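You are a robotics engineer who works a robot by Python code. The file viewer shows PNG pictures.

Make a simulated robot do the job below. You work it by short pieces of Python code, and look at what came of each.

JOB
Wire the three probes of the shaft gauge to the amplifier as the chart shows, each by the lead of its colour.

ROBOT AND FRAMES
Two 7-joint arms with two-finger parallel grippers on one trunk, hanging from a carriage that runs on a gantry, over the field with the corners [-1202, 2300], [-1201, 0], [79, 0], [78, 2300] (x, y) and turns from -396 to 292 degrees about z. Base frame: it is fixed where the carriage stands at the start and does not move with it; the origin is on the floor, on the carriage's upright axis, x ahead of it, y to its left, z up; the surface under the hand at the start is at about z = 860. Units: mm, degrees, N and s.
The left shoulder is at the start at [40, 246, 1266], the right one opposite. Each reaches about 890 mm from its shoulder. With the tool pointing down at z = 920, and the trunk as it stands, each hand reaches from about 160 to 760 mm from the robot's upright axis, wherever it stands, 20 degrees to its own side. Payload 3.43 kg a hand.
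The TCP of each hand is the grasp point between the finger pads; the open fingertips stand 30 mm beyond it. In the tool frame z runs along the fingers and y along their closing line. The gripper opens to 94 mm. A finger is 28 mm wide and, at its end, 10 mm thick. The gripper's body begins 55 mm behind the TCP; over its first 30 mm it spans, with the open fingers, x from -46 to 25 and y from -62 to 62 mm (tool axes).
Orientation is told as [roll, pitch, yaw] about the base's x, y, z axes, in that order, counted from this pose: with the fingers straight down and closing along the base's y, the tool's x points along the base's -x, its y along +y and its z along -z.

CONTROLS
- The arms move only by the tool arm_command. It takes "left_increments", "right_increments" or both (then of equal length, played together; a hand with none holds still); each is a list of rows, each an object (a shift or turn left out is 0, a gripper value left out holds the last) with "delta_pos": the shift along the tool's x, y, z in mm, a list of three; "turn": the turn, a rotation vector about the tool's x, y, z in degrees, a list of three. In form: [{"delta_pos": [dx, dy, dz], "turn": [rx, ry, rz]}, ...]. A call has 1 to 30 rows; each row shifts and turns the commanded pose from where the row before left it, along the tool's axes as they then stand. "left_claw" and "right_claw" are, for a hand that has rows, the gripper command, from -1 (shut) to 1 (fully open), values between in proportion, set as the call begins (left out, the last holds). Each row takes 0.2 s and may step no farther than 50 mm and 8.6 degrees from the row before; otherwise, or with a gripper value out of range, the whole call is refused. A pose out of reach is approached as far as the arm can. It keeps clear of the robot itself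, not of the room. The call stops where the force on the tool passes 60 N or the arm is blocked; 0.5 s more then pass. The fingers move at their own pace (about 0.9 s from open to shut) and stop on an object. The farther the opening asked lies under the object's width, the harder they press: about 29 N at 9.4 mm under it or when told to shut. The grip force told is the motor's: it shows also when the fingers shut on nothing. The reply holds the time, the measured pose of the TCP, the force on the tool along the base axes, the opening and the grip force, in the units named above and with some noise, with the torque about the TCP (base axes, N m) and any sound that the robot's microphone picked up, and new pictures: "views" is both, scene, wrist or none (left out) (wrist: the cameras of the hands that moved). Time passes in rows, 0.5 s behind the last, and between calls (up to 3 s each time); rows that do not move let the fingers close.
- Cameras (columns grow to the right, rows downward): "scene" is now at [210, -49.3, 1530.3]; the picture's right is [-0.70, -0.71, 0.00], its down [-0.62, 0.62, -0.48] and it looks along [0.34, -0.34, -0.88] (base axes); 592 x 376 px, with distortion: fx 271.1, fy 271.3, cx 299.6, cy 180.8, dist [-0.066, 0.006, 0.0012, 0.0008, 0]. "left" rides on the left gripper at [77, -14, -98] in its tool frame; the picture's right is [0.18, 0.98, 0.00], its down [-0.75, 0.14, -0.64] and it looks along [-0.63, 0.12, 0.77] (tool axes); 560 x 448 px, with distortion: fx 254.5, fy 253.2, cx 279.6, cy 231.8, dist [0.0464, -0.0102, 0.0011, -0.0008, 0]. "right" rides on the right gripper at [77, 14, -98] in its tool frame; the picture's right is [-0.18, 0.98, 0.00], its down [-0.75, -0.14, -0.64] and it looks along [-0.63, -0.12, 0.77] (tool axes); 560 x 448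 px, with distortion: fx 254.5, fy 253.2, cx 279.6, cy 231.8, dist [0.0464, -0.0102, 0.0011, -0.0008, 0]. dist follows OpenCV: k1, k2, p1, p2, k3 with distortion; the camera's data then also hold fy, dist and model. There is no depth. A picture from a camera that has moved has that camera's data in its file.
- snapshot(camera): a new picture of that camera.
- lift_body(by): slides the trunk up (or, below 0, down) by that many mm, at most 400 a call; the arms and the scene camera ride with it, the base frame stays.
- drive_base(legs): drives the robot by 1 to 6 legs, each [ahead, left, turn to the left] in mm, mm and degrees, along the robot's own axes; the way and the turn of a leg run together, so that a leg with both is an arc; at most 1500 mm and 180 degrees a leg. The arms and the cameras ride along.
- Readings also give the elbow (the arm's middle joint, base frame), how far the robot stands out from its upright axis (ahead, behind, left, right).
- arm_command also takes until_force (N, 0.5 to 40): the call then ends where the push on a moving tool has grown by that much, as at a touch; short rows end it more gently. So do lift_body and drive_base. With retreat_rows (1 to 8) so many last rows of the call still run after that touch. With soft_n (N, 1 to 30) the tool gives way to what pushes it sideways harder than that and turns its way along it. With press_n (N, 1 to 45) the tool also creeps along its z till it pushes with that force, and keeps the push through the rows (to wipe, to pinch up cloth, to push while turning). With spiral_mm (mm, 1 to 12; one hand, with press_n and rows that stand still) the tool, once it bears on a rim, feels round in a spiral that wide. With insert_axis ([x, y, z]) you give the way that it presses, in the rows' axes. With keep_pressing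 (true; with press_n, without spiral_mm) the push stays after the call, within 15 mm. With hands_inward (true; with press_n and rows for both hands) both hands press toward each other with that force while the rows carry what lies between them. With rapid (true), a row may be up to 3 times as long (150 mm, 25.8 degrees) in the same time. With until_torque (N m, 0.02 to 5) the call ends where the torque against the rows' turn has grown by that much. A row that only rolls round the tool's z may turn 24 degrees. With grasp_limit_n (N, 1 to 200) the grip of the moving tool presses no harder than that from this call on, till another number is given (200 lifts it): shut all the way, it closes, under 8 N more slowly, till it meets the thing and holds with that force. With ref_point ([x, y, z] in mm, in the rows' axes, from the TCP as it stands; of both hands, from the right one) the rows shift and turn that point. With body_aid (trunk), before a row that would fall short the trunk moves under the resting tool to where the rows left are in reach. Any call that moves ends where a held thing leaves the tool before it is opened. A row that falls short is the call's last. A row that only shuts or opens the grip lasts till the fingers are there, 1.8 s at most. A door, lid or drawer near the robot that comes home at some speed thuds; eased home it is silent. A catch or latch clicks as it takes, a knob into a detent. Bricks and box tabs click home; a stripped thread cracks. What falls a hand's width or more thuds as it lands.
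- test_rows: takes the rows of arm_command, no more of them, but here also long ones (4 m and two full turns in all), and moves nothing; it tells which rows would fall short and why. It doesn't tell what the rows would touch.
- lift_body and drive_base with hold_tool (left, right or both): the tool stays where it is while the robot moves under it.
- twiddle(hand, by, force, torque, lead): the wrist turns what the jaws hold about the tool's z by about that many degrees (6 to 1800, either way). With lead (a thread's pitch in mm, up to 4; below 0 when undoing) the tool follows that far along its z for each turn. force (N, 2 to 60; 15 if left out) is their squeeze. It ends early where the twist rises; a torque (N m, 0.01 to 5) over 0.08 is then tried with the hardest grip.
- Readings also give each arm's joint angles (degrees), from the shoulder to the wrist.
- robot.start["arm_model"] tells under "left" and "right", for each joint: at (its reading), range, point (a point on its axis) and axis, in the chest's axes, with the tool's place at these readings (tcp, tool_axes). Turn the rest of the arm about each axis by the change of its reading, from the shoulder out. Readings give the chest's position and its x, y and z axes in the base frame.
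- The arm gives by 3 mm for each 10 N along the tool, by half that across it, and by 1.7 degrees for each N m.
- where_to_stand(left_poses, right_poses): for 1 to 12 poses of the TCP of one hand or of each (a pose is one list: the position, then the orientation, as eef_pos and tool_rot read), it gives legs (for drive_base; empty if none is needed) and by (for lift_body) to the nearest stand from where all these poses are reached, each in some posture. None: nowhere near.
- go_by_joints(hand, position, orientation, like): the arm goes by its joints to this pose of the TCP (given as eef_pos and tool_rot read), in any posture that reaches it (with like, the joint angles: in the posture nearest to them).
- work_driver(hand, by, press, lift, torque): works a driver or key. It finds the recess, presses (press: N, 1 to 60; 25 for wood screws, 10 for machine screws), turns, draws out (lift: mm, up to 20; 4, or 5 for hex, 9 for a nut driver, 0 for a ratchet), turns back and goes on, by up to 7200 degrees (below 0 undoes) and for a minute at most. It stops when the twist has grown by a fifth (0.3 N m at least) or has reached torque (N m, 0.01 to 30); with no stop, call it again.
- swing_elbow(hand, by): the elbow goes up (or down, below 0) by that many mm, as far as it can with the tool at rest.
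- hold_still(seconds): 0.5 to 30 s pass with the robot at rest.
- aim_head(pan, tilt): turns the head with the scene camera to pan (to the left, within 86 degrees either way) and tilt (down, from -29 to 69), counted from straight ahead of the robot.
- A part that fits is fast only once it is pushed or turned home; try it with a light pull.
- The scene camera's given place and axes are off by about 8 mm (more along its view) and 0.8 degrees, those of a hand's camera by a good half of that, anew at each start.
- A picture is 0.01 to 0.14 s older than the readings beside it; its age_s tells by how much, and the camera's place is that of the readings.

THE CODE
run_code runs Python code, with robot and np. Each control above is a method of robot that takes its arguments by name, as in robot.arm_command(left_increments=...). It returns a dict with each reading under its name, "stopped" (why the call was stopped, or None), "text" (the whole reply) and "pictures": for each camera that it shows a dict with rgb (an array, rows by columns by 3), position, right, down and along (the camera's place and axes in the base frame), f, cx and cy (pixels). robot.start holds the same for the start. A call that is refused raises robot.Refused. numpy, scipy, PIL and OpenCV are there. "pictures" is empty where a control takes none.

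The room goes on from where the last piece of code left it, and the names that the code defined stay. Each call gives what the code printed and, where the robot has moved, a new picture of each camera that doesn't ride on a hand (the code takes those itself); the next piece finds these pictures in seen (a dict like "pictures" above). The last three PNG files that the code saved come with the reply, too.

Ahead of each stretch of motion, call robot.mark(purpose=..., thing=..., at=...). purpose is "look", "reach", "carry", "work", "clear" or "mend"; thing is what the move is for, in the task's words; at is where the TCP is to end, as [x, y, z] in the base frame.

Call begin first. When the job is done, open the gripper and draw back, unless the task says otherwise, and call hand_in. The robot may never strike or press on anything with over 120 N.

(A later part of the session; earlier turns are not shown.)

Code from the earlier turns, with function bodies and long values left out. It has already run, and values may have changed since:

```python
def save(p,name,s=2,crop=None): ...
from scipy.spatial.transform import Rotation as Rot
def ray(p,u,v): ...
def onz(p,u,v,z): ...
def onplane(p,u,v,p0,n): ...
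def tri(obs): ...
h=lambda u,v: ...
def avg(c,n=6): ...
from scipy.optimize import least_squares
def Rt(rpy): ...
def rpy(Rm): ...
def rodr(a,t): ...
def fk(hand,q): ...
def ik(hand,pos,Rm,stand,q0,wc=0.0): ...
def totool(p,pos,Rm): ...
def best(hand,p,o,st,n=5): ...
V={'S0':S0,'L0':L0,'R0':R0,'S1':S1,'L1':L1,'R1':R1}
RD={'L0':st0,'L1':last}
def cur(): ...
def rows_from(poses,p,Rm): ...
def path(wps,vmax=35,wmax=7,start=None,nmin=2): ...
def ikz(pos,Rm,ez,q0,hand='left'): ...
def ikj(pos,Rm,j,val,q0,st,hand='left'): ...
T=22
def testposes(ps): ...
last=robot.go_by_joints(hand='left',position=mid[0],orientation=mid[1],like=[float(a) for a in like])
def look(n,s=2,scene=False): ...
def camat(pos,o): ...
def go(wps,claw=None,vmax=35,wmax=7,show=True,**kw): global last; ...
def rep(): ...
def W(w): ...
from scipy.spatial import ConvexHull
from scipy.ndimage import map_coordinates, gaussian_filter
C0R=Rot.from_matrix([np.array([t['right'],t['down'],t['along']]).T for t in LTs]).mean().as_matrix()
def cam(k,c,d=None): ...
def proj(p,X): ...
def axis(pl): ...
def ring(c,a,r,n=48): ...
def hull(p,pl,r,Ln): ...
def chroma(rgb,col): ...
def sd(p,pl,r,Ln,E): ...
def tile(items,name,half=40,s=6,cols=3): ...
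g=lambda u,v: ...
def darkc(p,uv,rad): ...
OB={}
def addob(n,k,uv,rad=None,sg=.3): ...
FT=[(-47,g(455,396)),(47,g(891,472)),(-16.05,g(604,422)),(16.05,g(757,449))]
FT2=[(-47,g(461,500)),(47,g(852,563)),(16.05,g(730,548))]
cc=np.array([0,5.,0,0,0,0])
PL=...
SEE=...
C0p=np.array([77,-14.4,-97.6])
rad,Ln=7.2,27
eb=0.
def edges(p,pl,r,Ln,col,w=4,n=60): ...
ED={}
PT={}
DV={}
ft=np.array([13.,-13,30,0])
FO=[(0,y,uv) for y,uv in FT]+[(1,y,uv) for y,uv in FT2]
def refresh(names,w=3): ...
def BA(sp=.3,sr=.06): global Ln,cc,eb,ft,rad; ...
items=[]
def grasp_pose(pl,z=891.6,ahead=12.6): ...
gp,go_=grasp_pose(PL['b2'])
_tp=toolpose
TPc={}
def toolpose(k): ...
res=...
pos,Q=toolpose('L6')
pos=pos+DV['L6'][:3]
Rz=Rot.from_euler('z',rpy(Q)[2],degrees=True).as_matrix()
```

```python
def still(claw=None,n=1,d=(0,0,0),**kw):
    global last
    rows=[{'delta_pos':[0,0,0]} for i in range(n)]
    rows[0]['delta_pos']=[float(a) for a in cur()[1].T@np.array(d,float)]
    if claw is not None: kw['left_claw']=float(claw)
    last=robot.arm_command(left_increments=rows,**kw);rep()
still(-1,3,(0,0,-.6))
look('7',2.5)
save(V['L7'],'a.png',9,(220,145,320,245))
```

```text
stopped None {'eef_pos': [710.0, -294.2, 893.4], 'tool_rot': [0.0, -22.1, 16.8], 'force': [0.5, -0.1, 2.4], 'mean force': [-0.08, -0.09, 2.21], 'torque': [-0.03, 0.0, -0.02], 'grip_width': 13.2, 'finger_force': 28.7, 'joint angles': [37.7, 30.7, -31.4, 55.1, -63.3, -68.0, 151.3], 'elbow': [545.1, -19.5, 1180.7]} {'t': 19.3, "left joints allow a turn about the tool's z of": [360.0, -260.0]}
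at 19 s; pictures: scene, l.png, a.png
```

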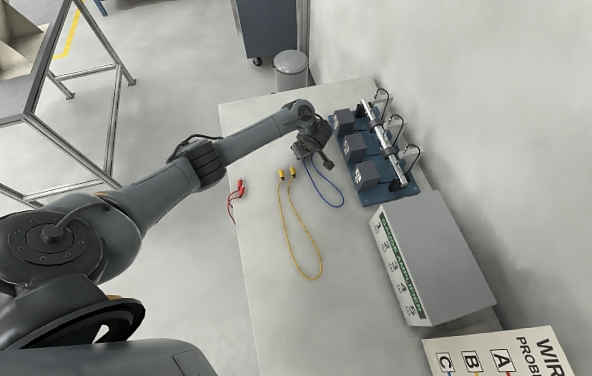

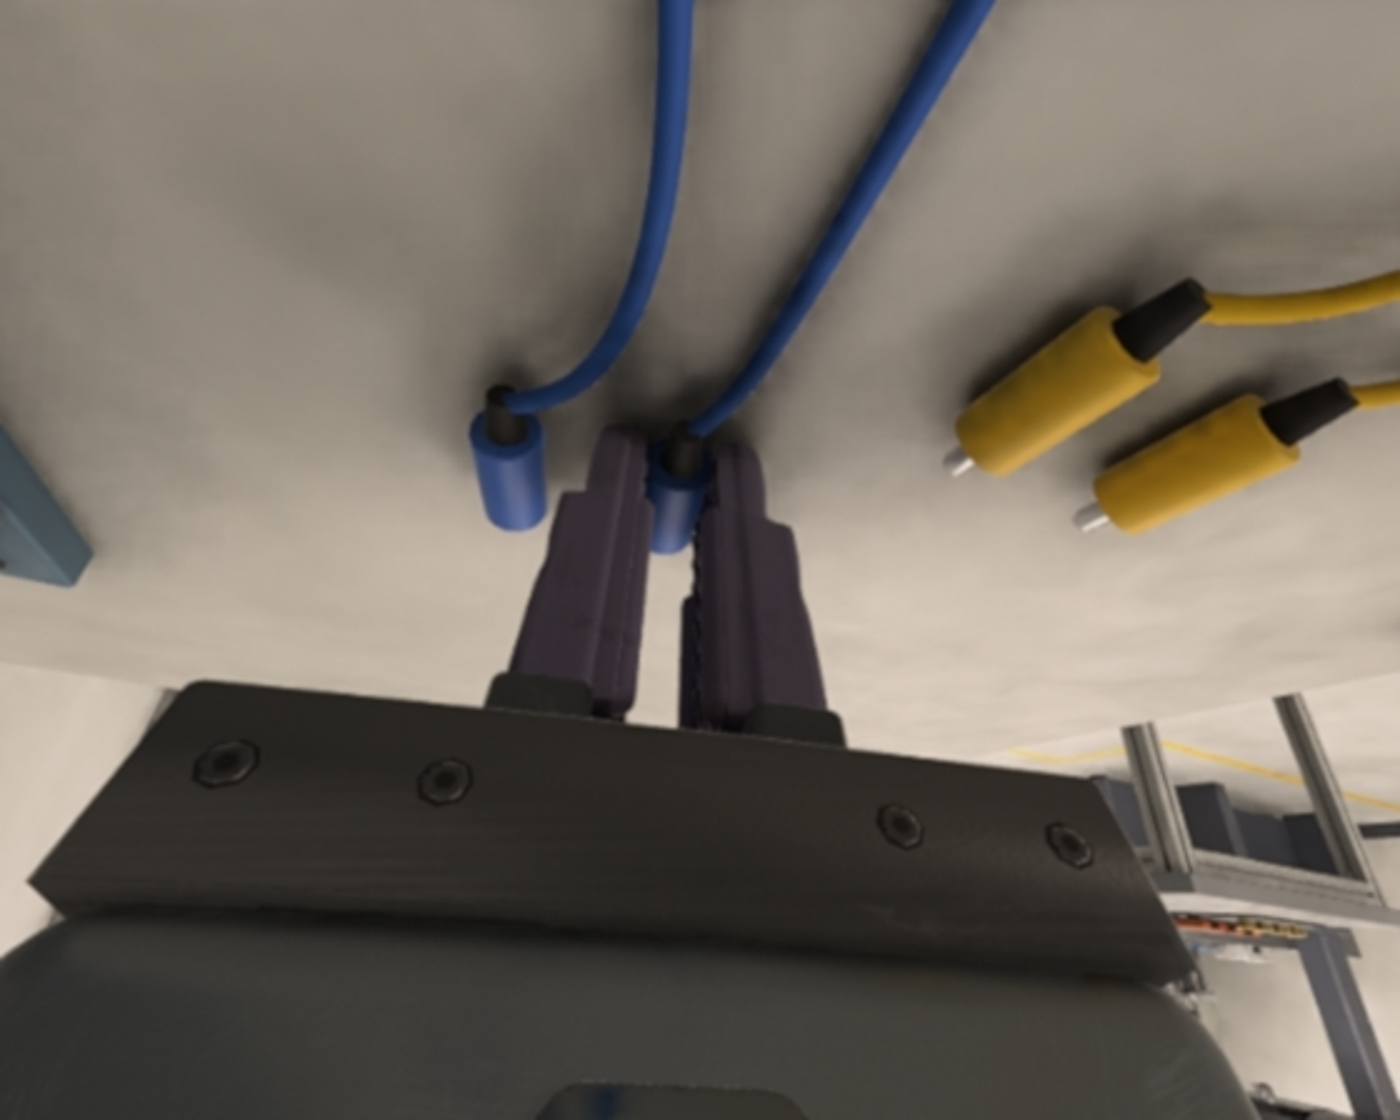

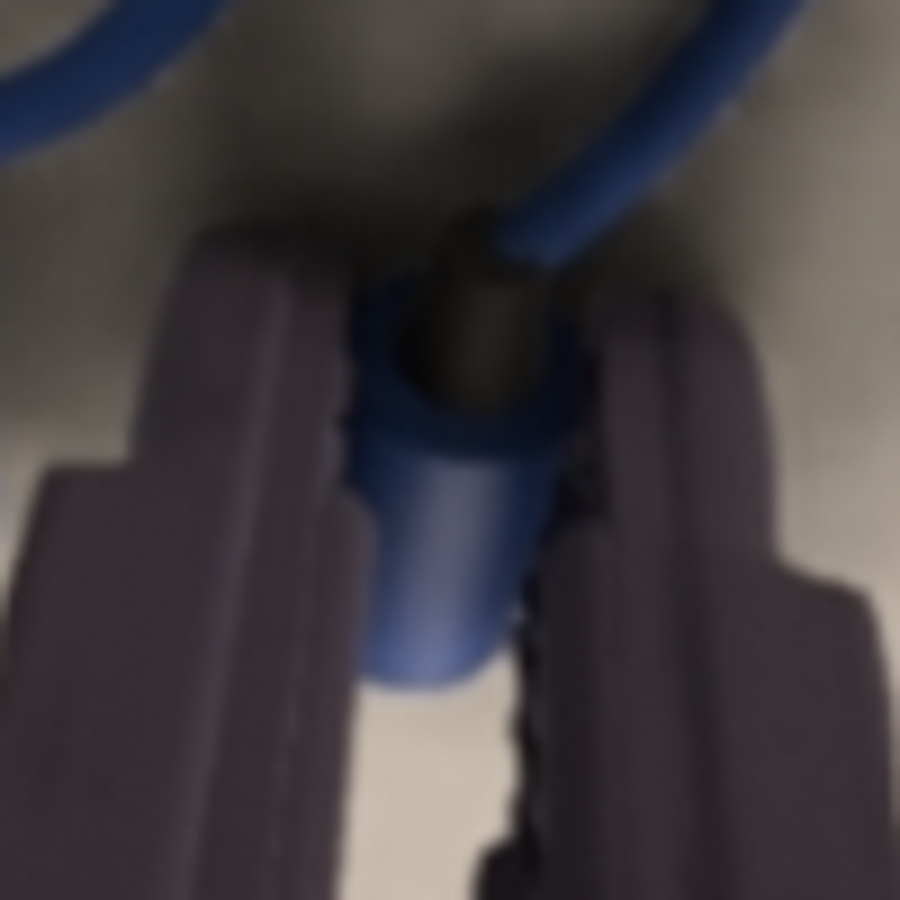

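```python
def cur():
    p=robot.snapshot(camera='left')['pictures']['left']
    Rc=Rot.from_matrix(np.array([p['right'],p['down'],p['along']]).T).as_matrix()
    Q=Rc@C0R.T;pos=np.array(p['position'])-Q@C0p
    return (pos+np.array(last['left_eef_pos']))/2,Rot.from_matrix([Q,Rt(last['left_tool_rot'])]).mean().as_matrix()
OI=[0,-T,-90]
robot.mark(purpose='carry',thing='blue lead, plug to probe socket C',at=[559,-404,929])
go([([706,-295,922],[0,-T,14]),([600,-325,938],[0,-T,-65]),([561,-365,930],OI),([559.1,-383,928.6],OI)],vmax=25,wmax=7)
look('8',2.5,True)
save(V['L8'],'a.png',8,(210,145,330,265))
```

```text
stopped None {'eef_pos': [557.6, -378.6, 927.5], 'tool_rot': [-0.1, -21.8, -90.3], 'force': [-0.9, 0.8, 0.6], 'torque': [0.01, -0.02, 0.0], 'grip_width': 13.2, 'finger_force': 29.1, 'joint angles': [35.4, 37.1, -42.5, 79.7, -61.1, -35.8, 68.2], 'elbow': [561.0, 9.9, 1182.9]} {'t': 23.5, "left joints allow a turn about the tool's z of": [290.0, -210.0]}
at 24 s; pictures: scene, l.png, s.png, a.png
```

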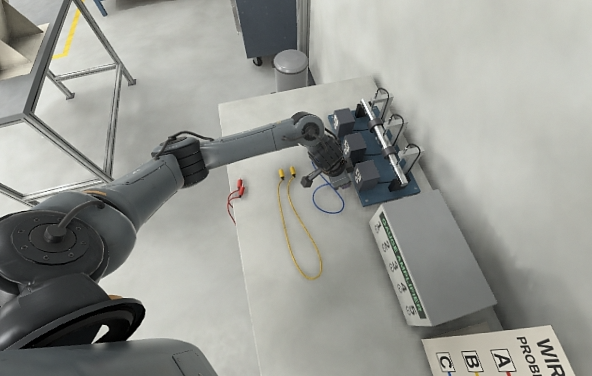

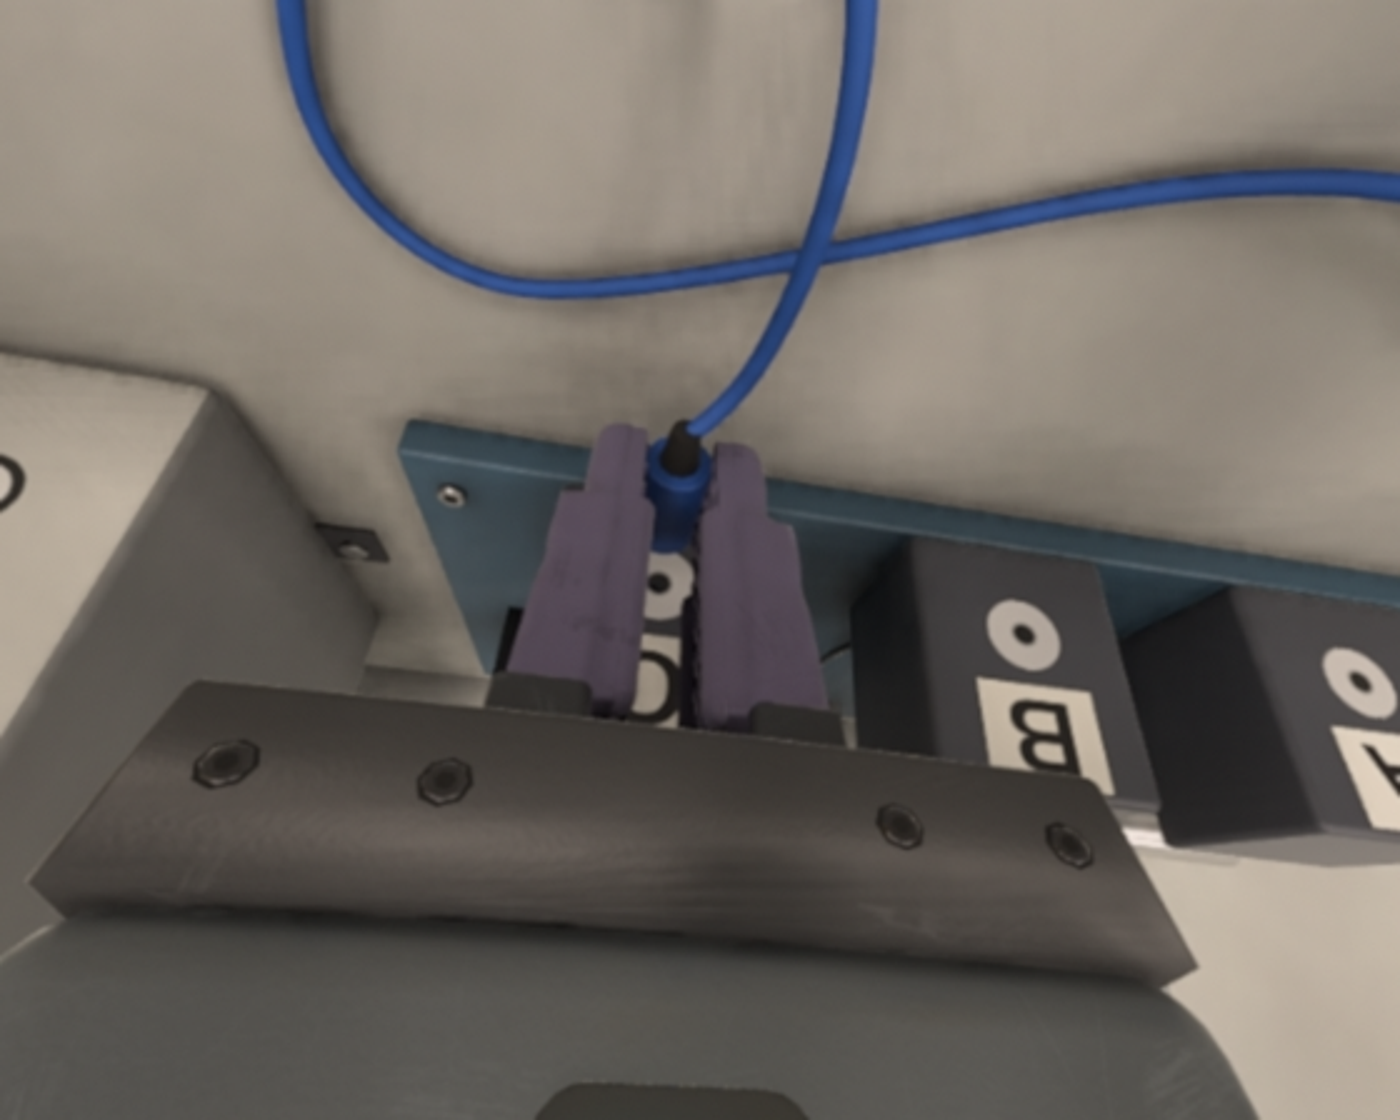

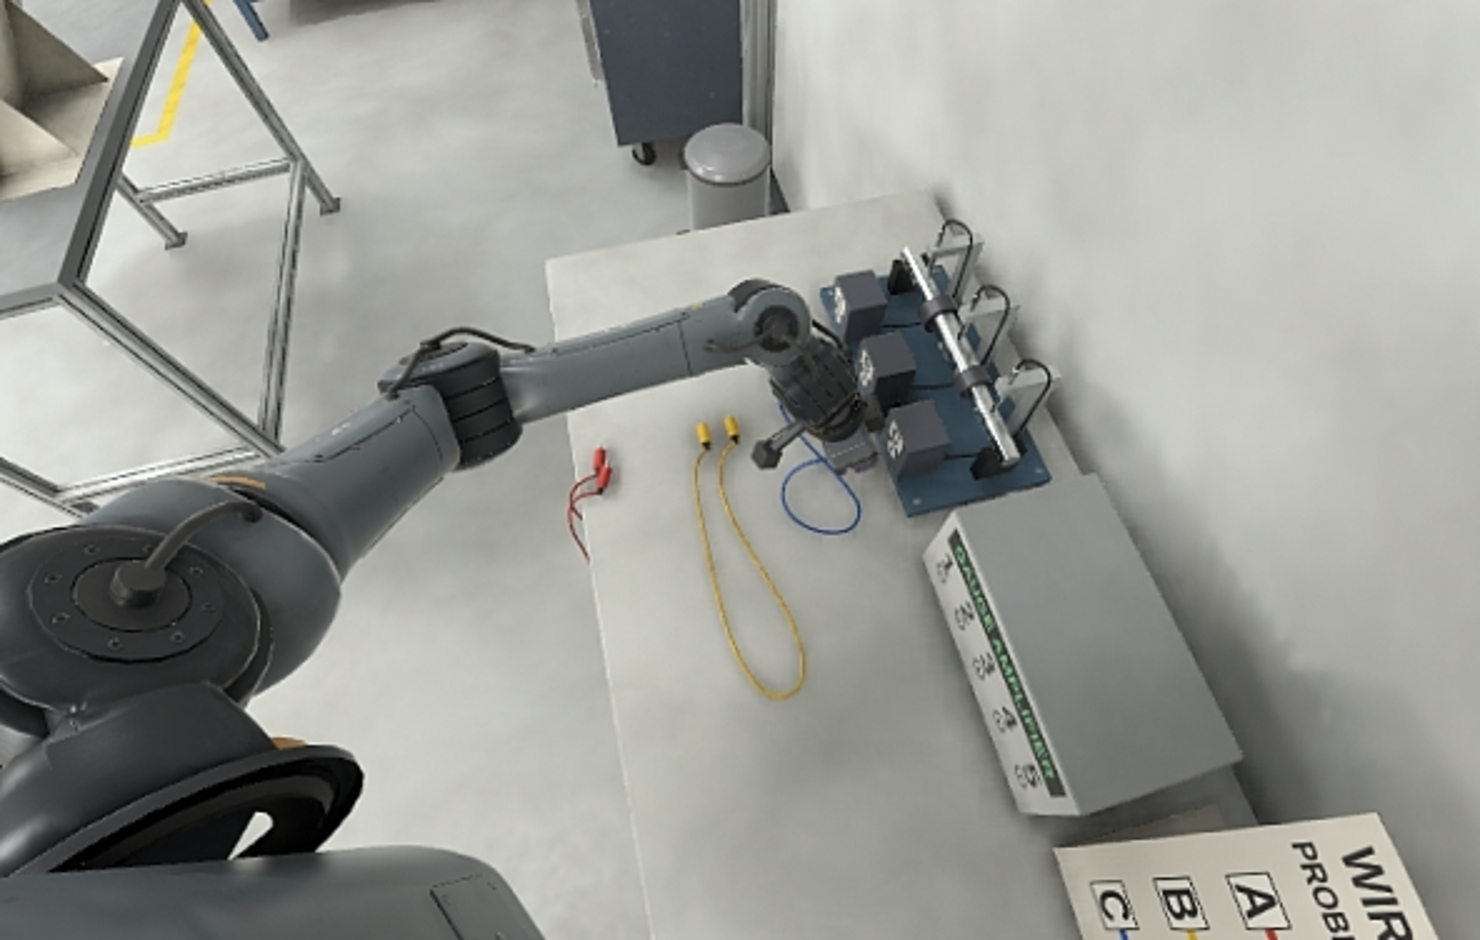

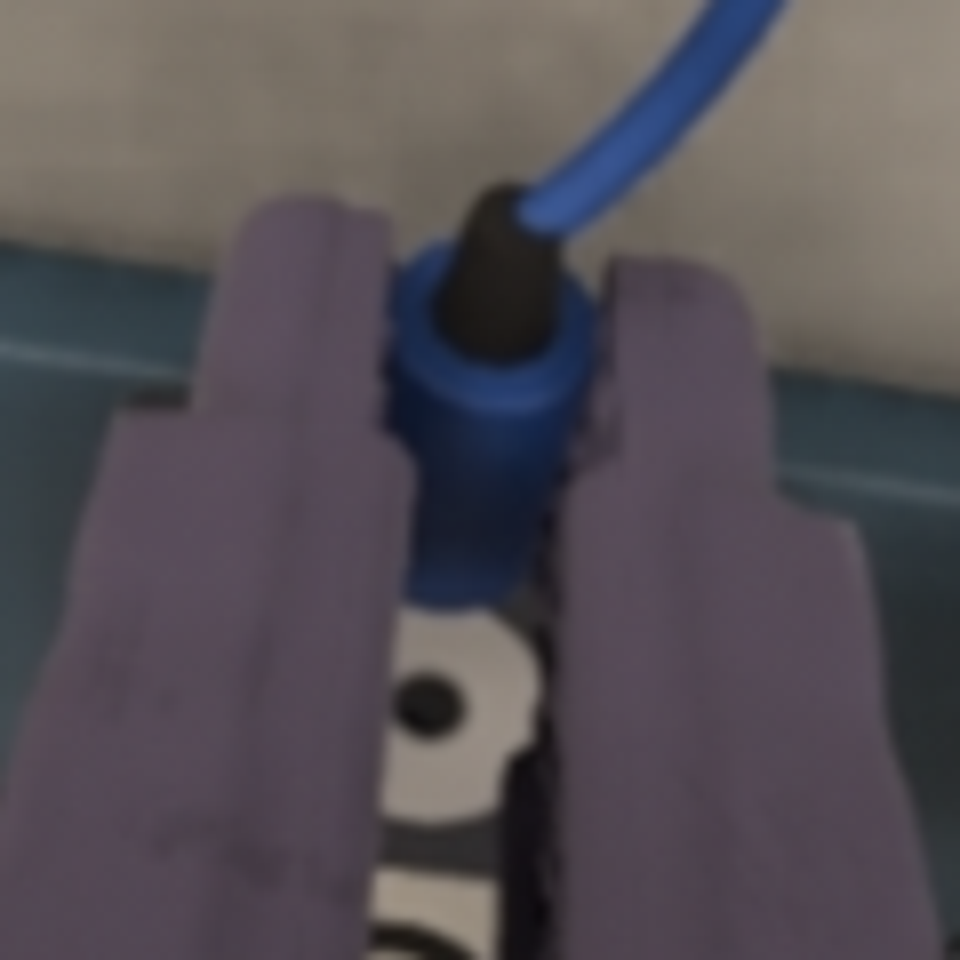

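```python
p=avg('left',4);print(p['position'],V['L8']['position'])
print(darkc(p,g(658,583),6),darkc(V['L8'],g(658,583),6))
addob('C','L8',g(658,583),5.5);addob('B','L8',g(1023,634),7);addob('A','L8',g(1359,682),7)
addob('sR','L8',g(451,495),None,.6);addob('ampb','L8',g(209,390),None,.8)
res=BA(.45,.06)
print({k:round(float(np.sqrt((v**2).mean())),1) for k,v in res.items() if 'L8' in k})
print(DV);print(PT);print(PL)
def tp(k):
    pos,Q=toolpose(k);d=DV.get(k,np.zeros(6));return pos+d[:3],Q@Rot.from_rotvec(d[3:],degrees=True).as_matrix()
pos,Q=tp('L6');held=Q.T@(PL['b2'][:3]-pos);held[1]=0;print(held)
def report(k,s,held,pitch=0):
    pos,Q=tp(k);a=Q@Rt([0,-T,0]).T@axis([0,0,0,0,pitch]);c=pos+Q@held
    pl=np.r_[c,np.degrees(np.arctan2(a[1],a[0])),np.degrees(np.arcsin(a[2]))]
    p=cam(k,cc,DV.get(k));tip=c+a*(Ln/2+9)
    print('tcp',pos,'plug',pl,'tip',tip,'socket-tip',s-tip)
    tile([(p,proj(p,c)[0],[hull(p,pl,rad,Ln)[0],proj(p,ring(c-a*Ln/2,a,rad))],proj(p,[s,tip+a*(s[1]-tip[1])/a[1]]))],'a.png',50,9,1)
    return s-tip
d=report('L8',PT['C'],held)
```

```text
[ 542.6 -271.8  989.4] [ 542.6 -271.8  989.4]
[262.8 232.9] [262.8 232.9]
cc [ 1.55  5.8   1.23 -0.14 -0.23 -0.06] +- [0.55 0.29 0.95 0.08 0.09 0.09] rad,Ln,eb [ 7.57 27.4  -0.52] ft [ 13.79 -13.34  29.96   0.76] cost 43.90213386792982
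{'dL8': 0.5, ('C', 'L8'): 0.4, ('B', 'L8'): 0.1, ('A', 'L8'): 0.1, ('sR', 'L8'): 0.2, ('ampb', 'L8'): 0.1}
{'L0': array([-0. , -0.1,  0. ,  0. ,  0. ,  0. ]), 'L1': array([ 0.1,  0.3,  0.2, -0.1,  0. , -0. ]), 'L3': array([-0. , -0.5,  0. ,  0. , -0. ,  0. ]), 'L4': array([-0.1,  0.3,  1.1,  0. , -0. , -0. ]), 'L5': array([ 0., -0., -0., -0., -0.,  0.]), 'L6': array([-0.2,  0.2, -0.6,  0. ,  0. ,  0. ]), 'L8': array([ 0.3, -0.2, -0.4,  0. ,  0. ,  0. ])}
{'C': array([ 558.5, -428.3,  904. ]), 'B': array([ 667.7, -427.9,  904.2]), 'A': array([ 775. , -426.5,  905. ]), 'sR': array([ 492.3, -445.7,  874.2]), 'cA': array([ 854.8, -429.5,  871.9]), 'cAb': array([ 859.9, -431.3,  857.9]), 'ampb': array([ 426.7, -429.6,  861.7])}
{'b1': array([ 732.4, -324.9,  865.9,   16.2,   -0.9]), 'b2': array([ 721.8, -289.2,  865.8,   16.9,   -0. ]), 'y1': array([ 659.4, -245.6,  866. ,    0.2,   -0.2]), 'y2': array([ 659.3, -206.8,  866. ,    0.2,   -0. ])}
[-1.6  0.  29.3]
tcp [ 557.1 -379.3  927. ] plug [ 557.  -391.6  900.4  -90.4   -0.2] tip [ 556.9 -414.3  900.3] socket-tip [  1.6 -14.    3.8]
at 24 s; pictures: a.png
```

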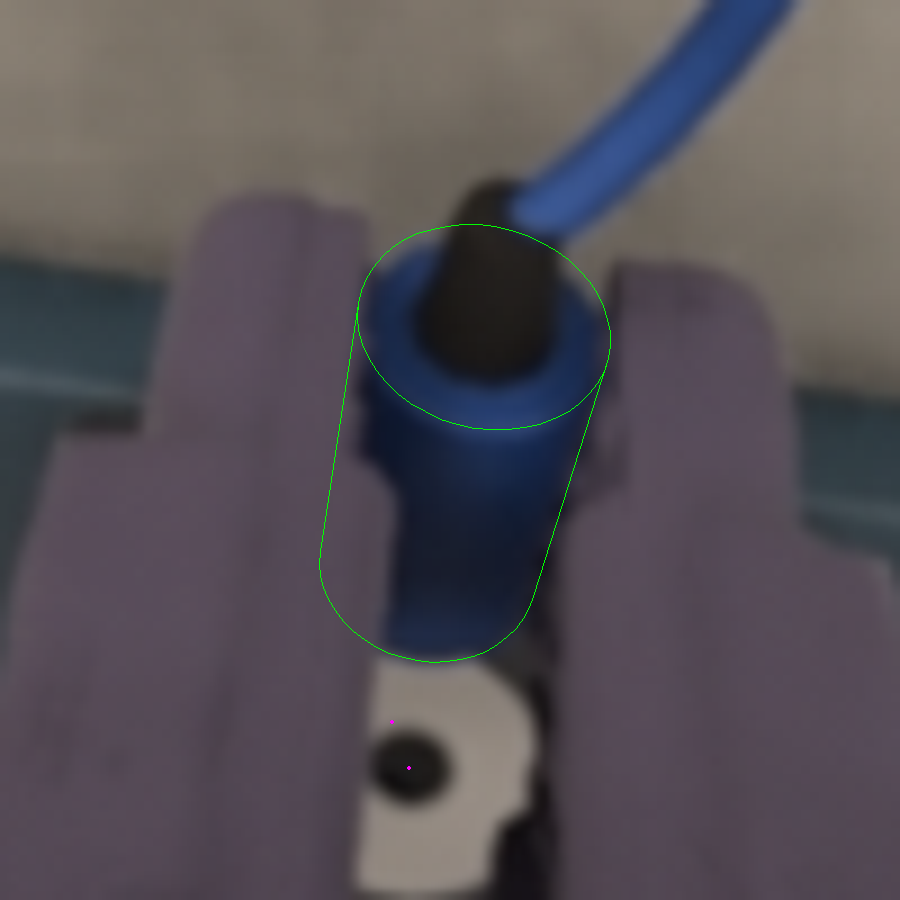

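```python
def rel(d,o=None,vmax=6,**kw):
    p,Q=cur();go([(p+np.array(d,float),Q if o is None else o)],vmax=vmax,wmax=2,**kw)
rel([1.5,-8,3.6],OI)
look('9',2.5)
d=report('L9',PT['C'],held)
```

```text
stopped None {'eef_pos': [557.9, -387.7, 932.1], 'tool_rot': [0.4, -22.0, -89.9], 'force': [-0.4, 0.5, -1.3], 'torque': [0.0, -0.02, 0.04], 'grip_width': 13.2, 'finger_force': 29.4, 'joint angles': [36.4, 36.3, -42.6, 78.8, -61.2, -36.6, 68.5], 'elbow': [560.6, 5.0, 1182.1]} {'t': 24.5, "left joints allow a turn about the tool's z of": [290.0, -210.0]}
tcp [ 557.9 -388.1  931.9] plug [ 558.1 -400.6  905.3  -89.8    0.1] tip [ 558.2 -423.3  905.4] socket-tip [ 0.3 -5.  -1.3]
at 25 s; pictures: scene, l.png, a.png
```

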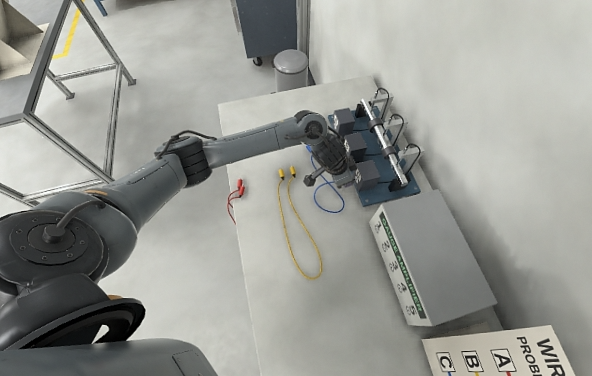

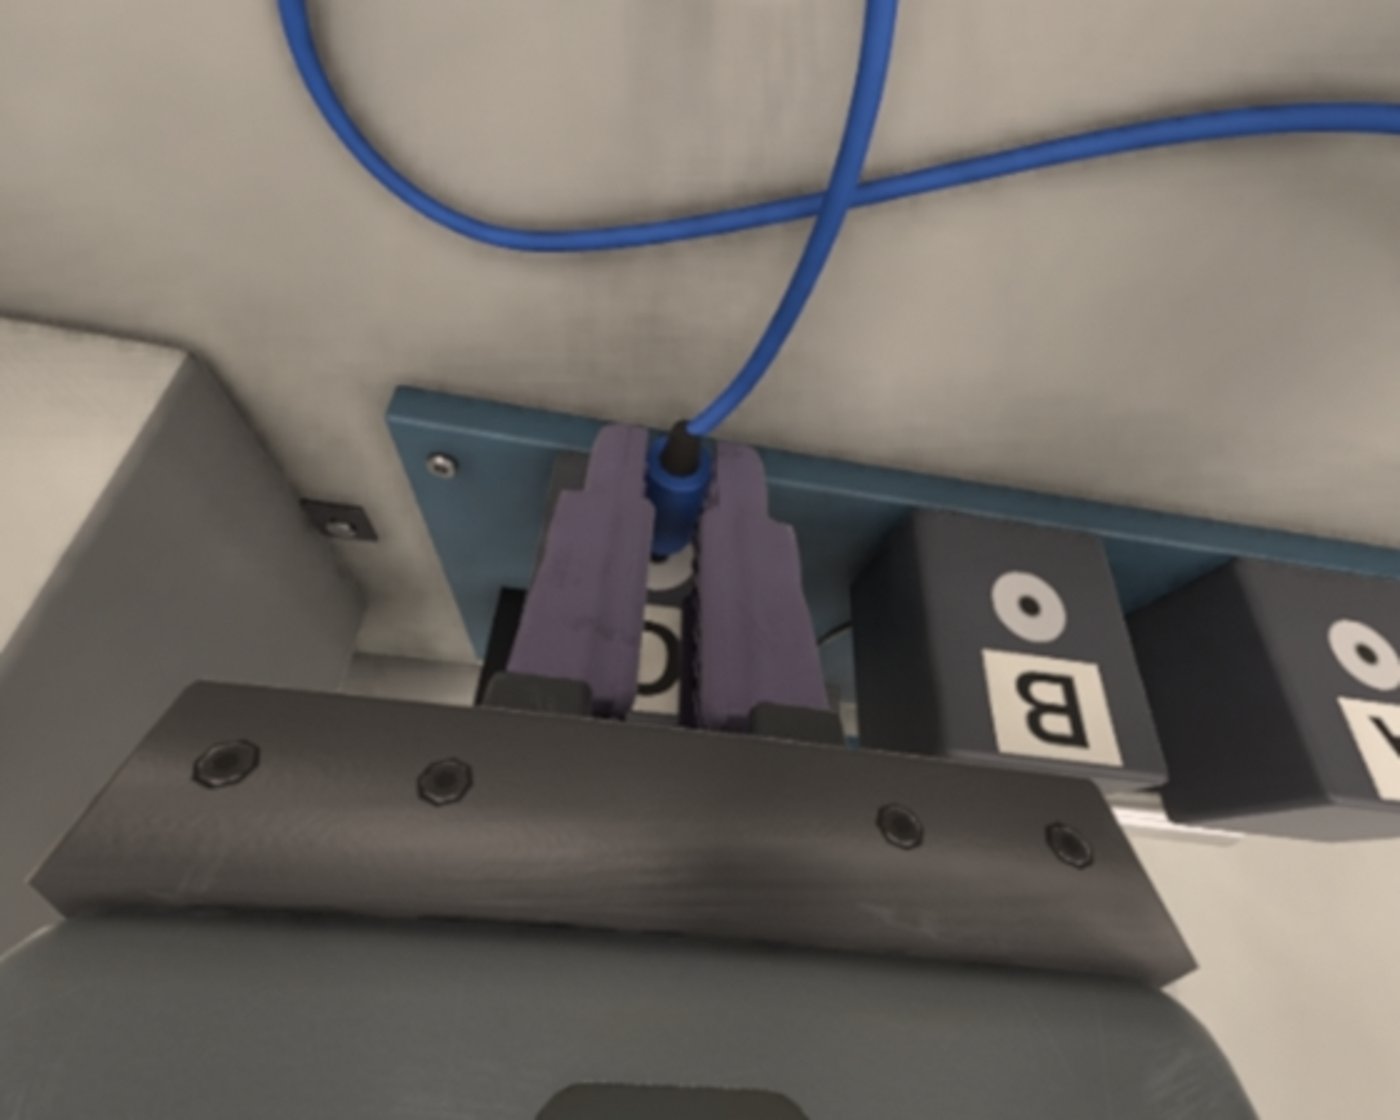

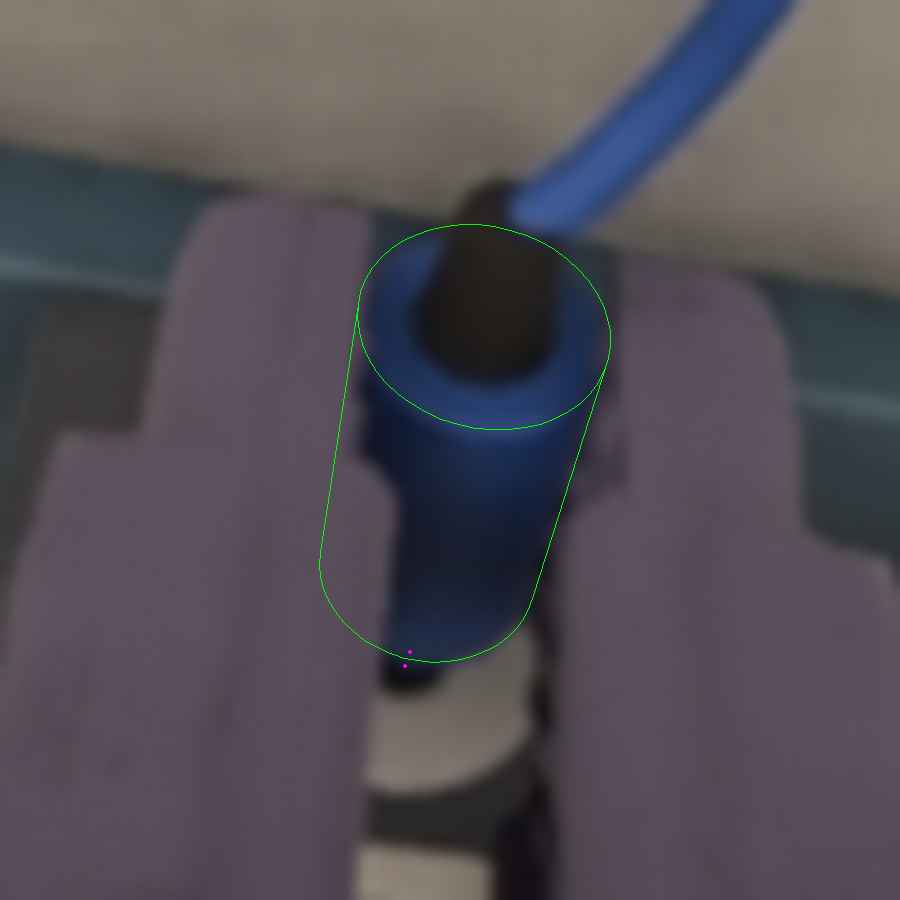

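```python
def press(F=18,sp=4,n=3):
    global last
    ax=cur()[1].T@np.array([0,-1.,0])
    last=robot.arm_command(left_increments=[{'delta_pos':[0,0,0]}]*n,press_n=F,spiral_mm=sp,insert_axis=[float(a) for a in ax])
    rep();print([l for l in last['text'].split('\n') if not l.startswith(('left_','right_','chest','head','trunk','stands','robot'))])
robot.mark(purpose='work',thing='blue plug, press into probe socket C',at=[558,-402,931])
press()
look('10',2.5)
d=report('L10',PT['C'],held)
```

```text
stopped stopped in row 3 (left hand): it sank and bears again, or is held from two sides; the commanded pose is now the measured one {'eef_pos': [559.6, -405.8, 932.3], 'tool_rot': [-0.9, -17.2, -89.8], 'force': [-1.0, 6.6, 1.0], 'mean force': [-0.33, 7.7, 0.93], 'torque': [0.17, 0.03, -0.06], 'grip_width': 13.2, 'finger_force': 28.9, 'joint angles': [42.4, 31.0, -43.5, 69.0, -67.3, -37.1, 68.9], 'elbow': [550.7, -36.4, 1194.4]} {'t': 28.9, "left joints allow a turn about the tool's z of": [290.0, -260.0], 'the left tool went since the first touch': [0.6, -9.0, 1.0], 'heard': 'snap'}
['t: 28.9', "left joints allow a turn about the tool's z of: [290.0, -260.0]", 'the left tool went since the first touch: [0.6, -9.0, 1.0]', 'heard: snap', 'stopped in row 3 (left hand): it sank and bears again, or is held from two sides; the commanded pose is now the measured one']
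tcp [ 560.2 -405.7  932. ] plug [ 559.7 -415.9  904.5  -90.1   -4.7] tip [ 559.7 -438.5  902.6] socket-tip [-1.2 10.3  1.4]
at 29 s; pictures: scene, l.png, a.png
```

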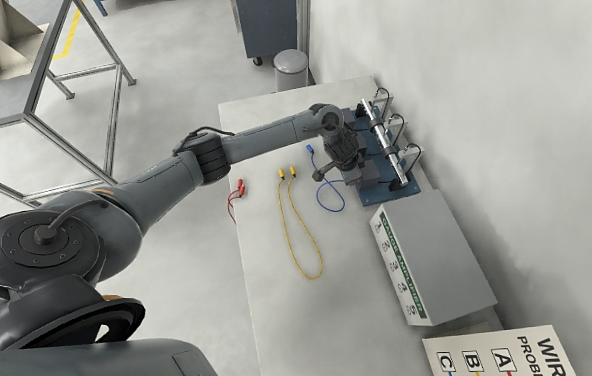

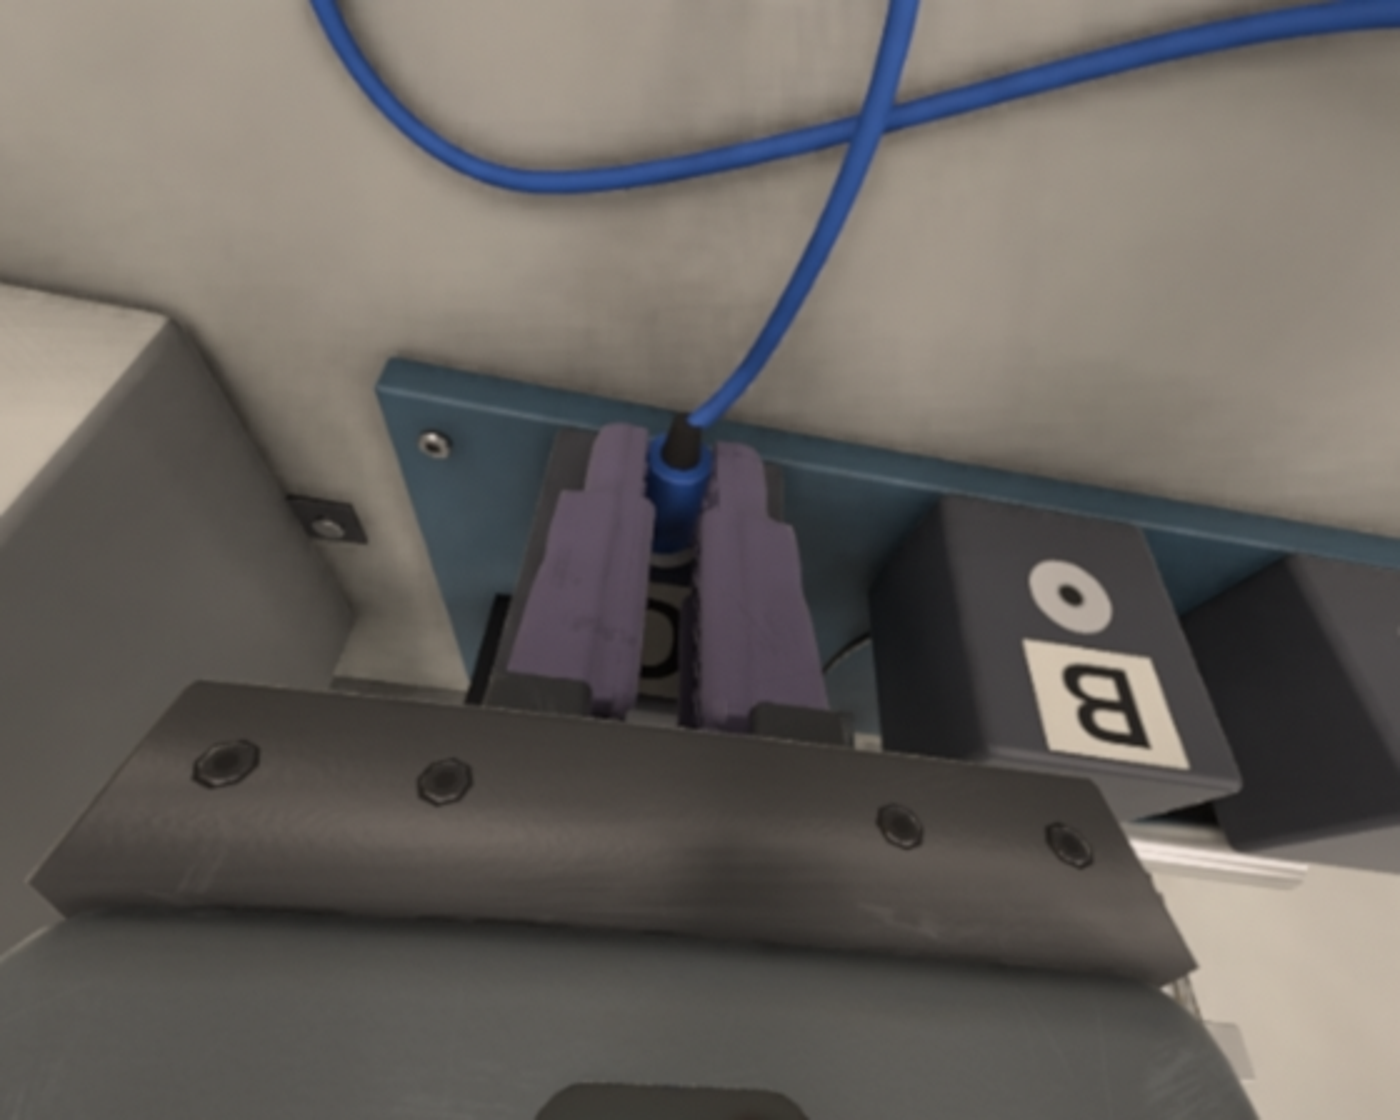

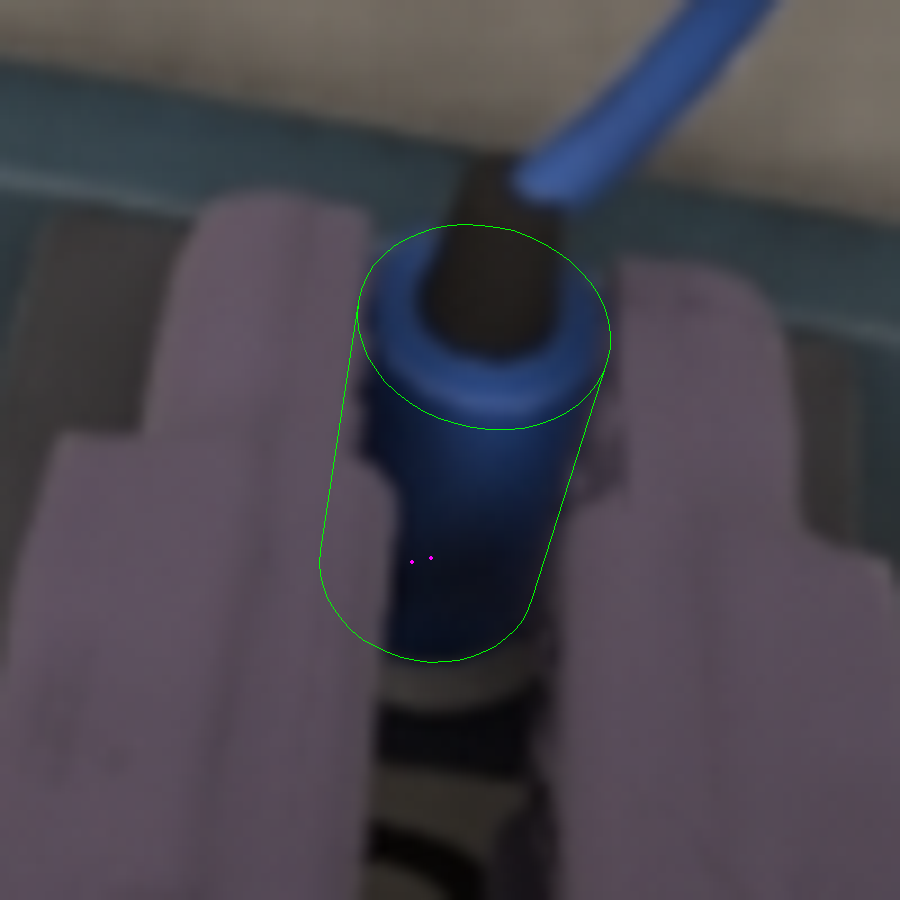

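```python
robot.mark(purpose='work',thing='blue plug in socket C, light pull check',at=[560,-403,932])
still(None,4,(0,2.2,0))
```

```text
stopped None {'eef_pos': [559.5, -405.7, 932.1], 'tool_rot': [-0.9, -17.5, -89.7], 'force': [0.5, 0.9, -3.8], 'mean force': [0.52, 1.4, -2.87], 'torque': [0.12, 0.0, 0.04], 'grip_width': 13.2, 'finger_force': 29.0, 'joint angles': [42.1, 31.2, -43.5, 69.5, -67.0, -37.1, 68.9], 'elbow': [551.0, -37.5, 1191.6]} {'t': 29.8, "left joints allow a turn about the tool's z of": [290.0, -260.0]}
at 30 s; pictures: scene
```

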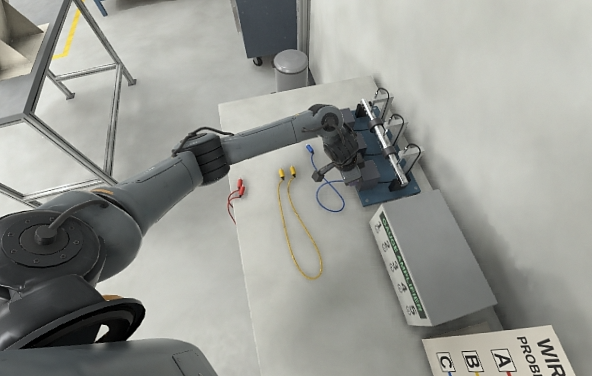

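```python
still(None,4,(0,2.0,-1.2))
look('11',2.5);d=report('L11',PT['C'],held)
```

```text
stopped None {'eef_pos': [559.5, -405.5, 932.0], 'tool_rot': [-0.8, -17.8, -89.8], 'force': [0.2, -1.4, -1.8], 'mean force': [0.56, -1.07, -1.69], 'torque': [-0.03, -0.04, 0.05], 'grip_width': 13.2, 'finger_force': 29.1, 'joint angles': [41.8, 31.5, -43.4, 69.9, -66.7, -37.0, 68.7], 'elbow': [549.7, -33.5, 1189.2]} {'t': 30.7, "left joints allow a turn about the tool's z of": [290.0, -260.0]}
tcp [ 559.3 -405.6  931.6] plug [ 558.9 -416.1  904.2  -90.1   -4.2] tip [ 558.8 -438.7  902.5] socket-tip [-0.4 10.4  1.5]
at 31 s; pictures: scene, l.png, a.png
```

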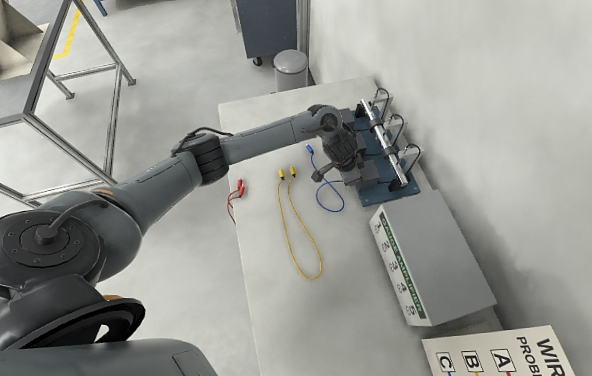

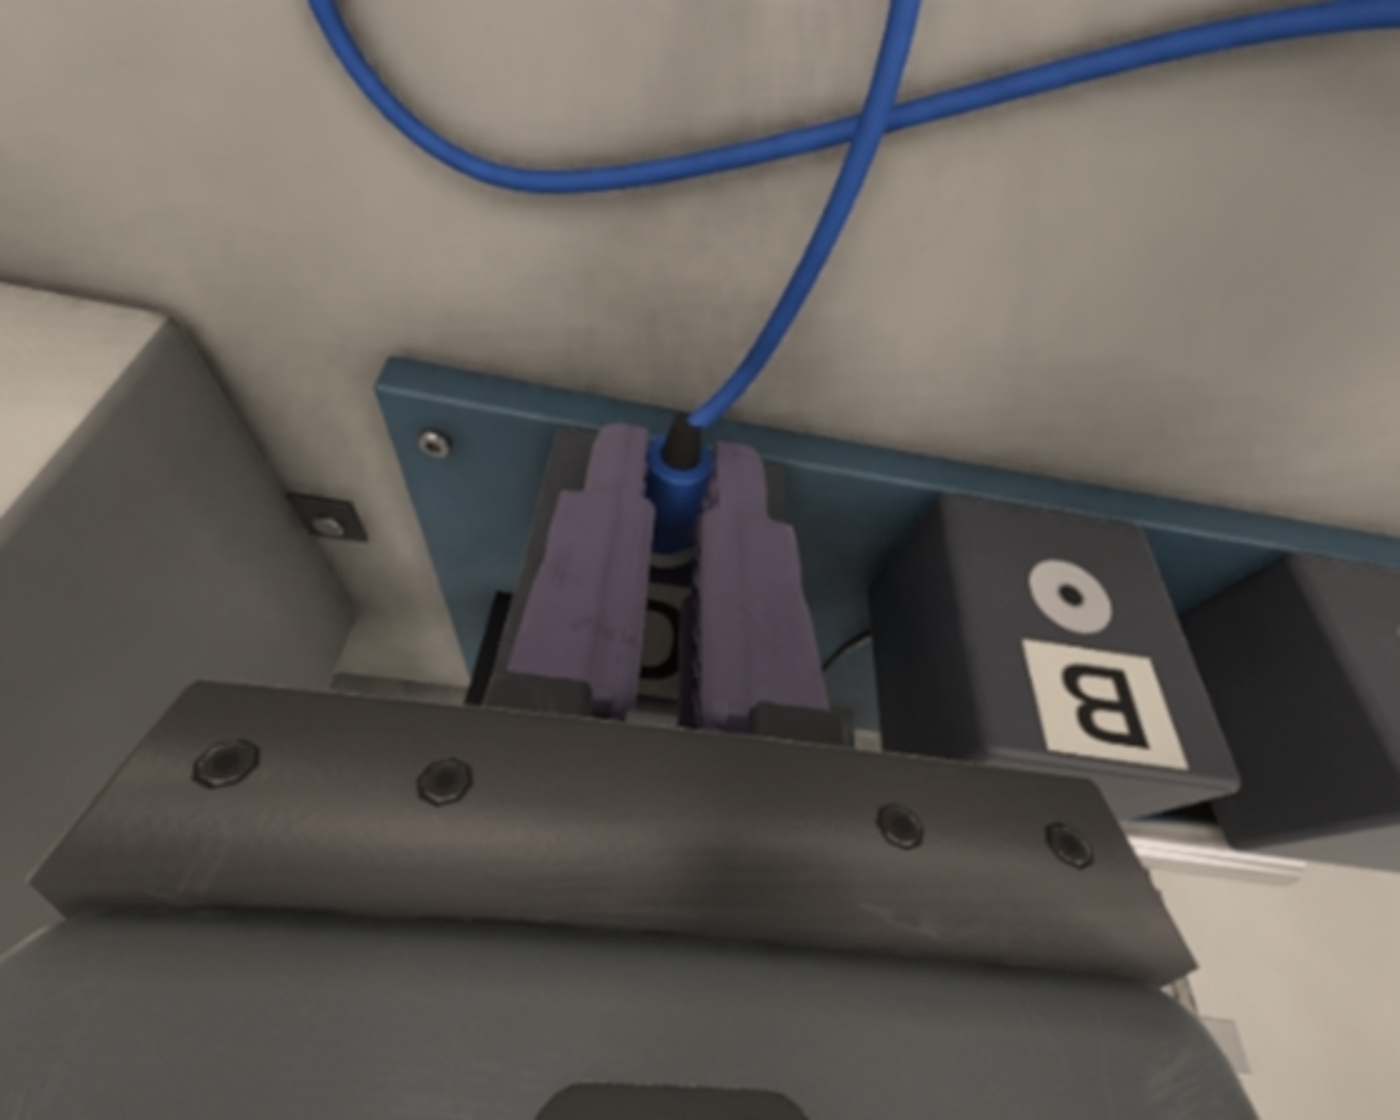

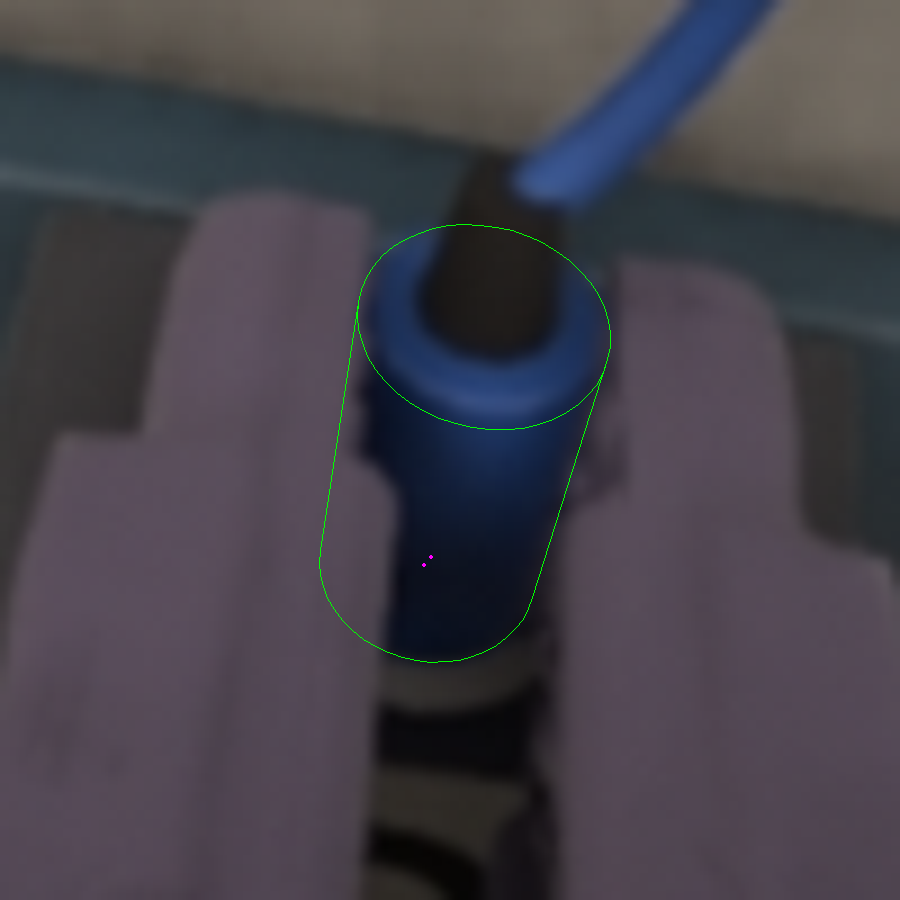

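```python
still(None,3,(0,1.8,-.8))
```

```text
stopped None {'eef_pos': [559.5, -405.3, 931.8], 'tool_rot': [-0.9, -18.1, -89.7], 'force': [0.3, -4.8, -1.0], 'mean force': [0.66, -5.14, -1.02], 'torque': [-0.16, -0.07, 0.05], 'grip_width': 13.2, 'finger_force': 29.1, 'joint angles': [41.3, 31.8, -43.3, 70.5, -66.2, -36.9, 68.7], 'elbow': [552.4, -30.4, 1191.8]} {'t': 31.4, "left joints allow a turn about the tool's z of": [290.0, -260.0]}
at 31 s; pictures: scene
```

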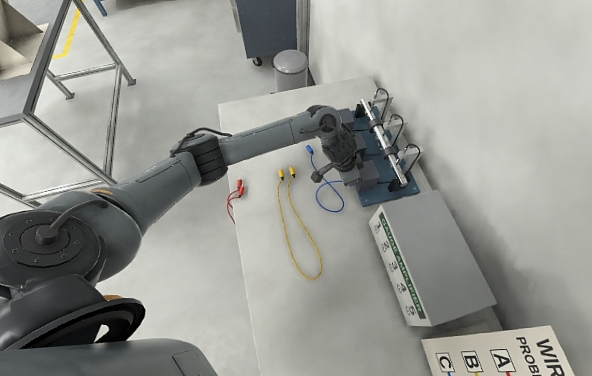

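```python
def pre(pl,back=14,z=925):
    gp,o=grasp_pose(pl,893.);p=gp-axis(np.r_[pl[:4],0])*back;p[2]=z;return p,o
pp,o=pre(PL['b1'])
wps=[([559.5,-388,962],[0,-20,-90]),([630,-340,955],[0,-T,-50]),(pp,o)]
print(robot.test_rows(left_increments=path(wps,25,7))['text'])
robot.mark(purpose='clear',thing='blue plug in socket C',at=[560,-388,962])
still(W(28),1,(0,-1.5,0))
robot.mark(purpose='reach',thing='blue lead, second plug',at=[720,-328,893])
go(wps,vmax=25)
look('12',2.5,True)
```

```text
every row is in reach
stopped None {'eef_pos': [559.3, -402.3, 931.1], 'tool_rot': [-0.6, -17.7, -89.7], 'force': [-0.2, 1.3, -0.6], 'torque': [0.01, 0.02, -0.02], 'grip_width': 28.3, 'finger_force': 0.2, 'joint angles': [41.5, 31.7, -43.4, 70.2, -66.5, -37.1, 68.8], 'elbow': [552.4, -30.4, 1191.8]} {'t': 32.2, "left joints allow a turn about the tool's z of": [290.0, -260.0]}
stopped None {'eef_pos': [708.0, -335.4, 926.0], 'tool_rot': [0.5, -21.8, 16.1], 'force': [1.0, -0.6, 0.0], 'torque': [-0.02, 0.0, -0.01], 'grip_width': 28.3, 'finger_force': 0.1, 'joint angles': [39.8, 24.3, -21.5, 52.5, -59.4, -78.0, 140.6], 'elbow': [529.5, -54.9, 1177.0]} {'t': 36.3, "left joints allow a turn about the tool's z of": [360.0, -260.0]}
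at 36 s; pictures: scene, l.png, s.png
```

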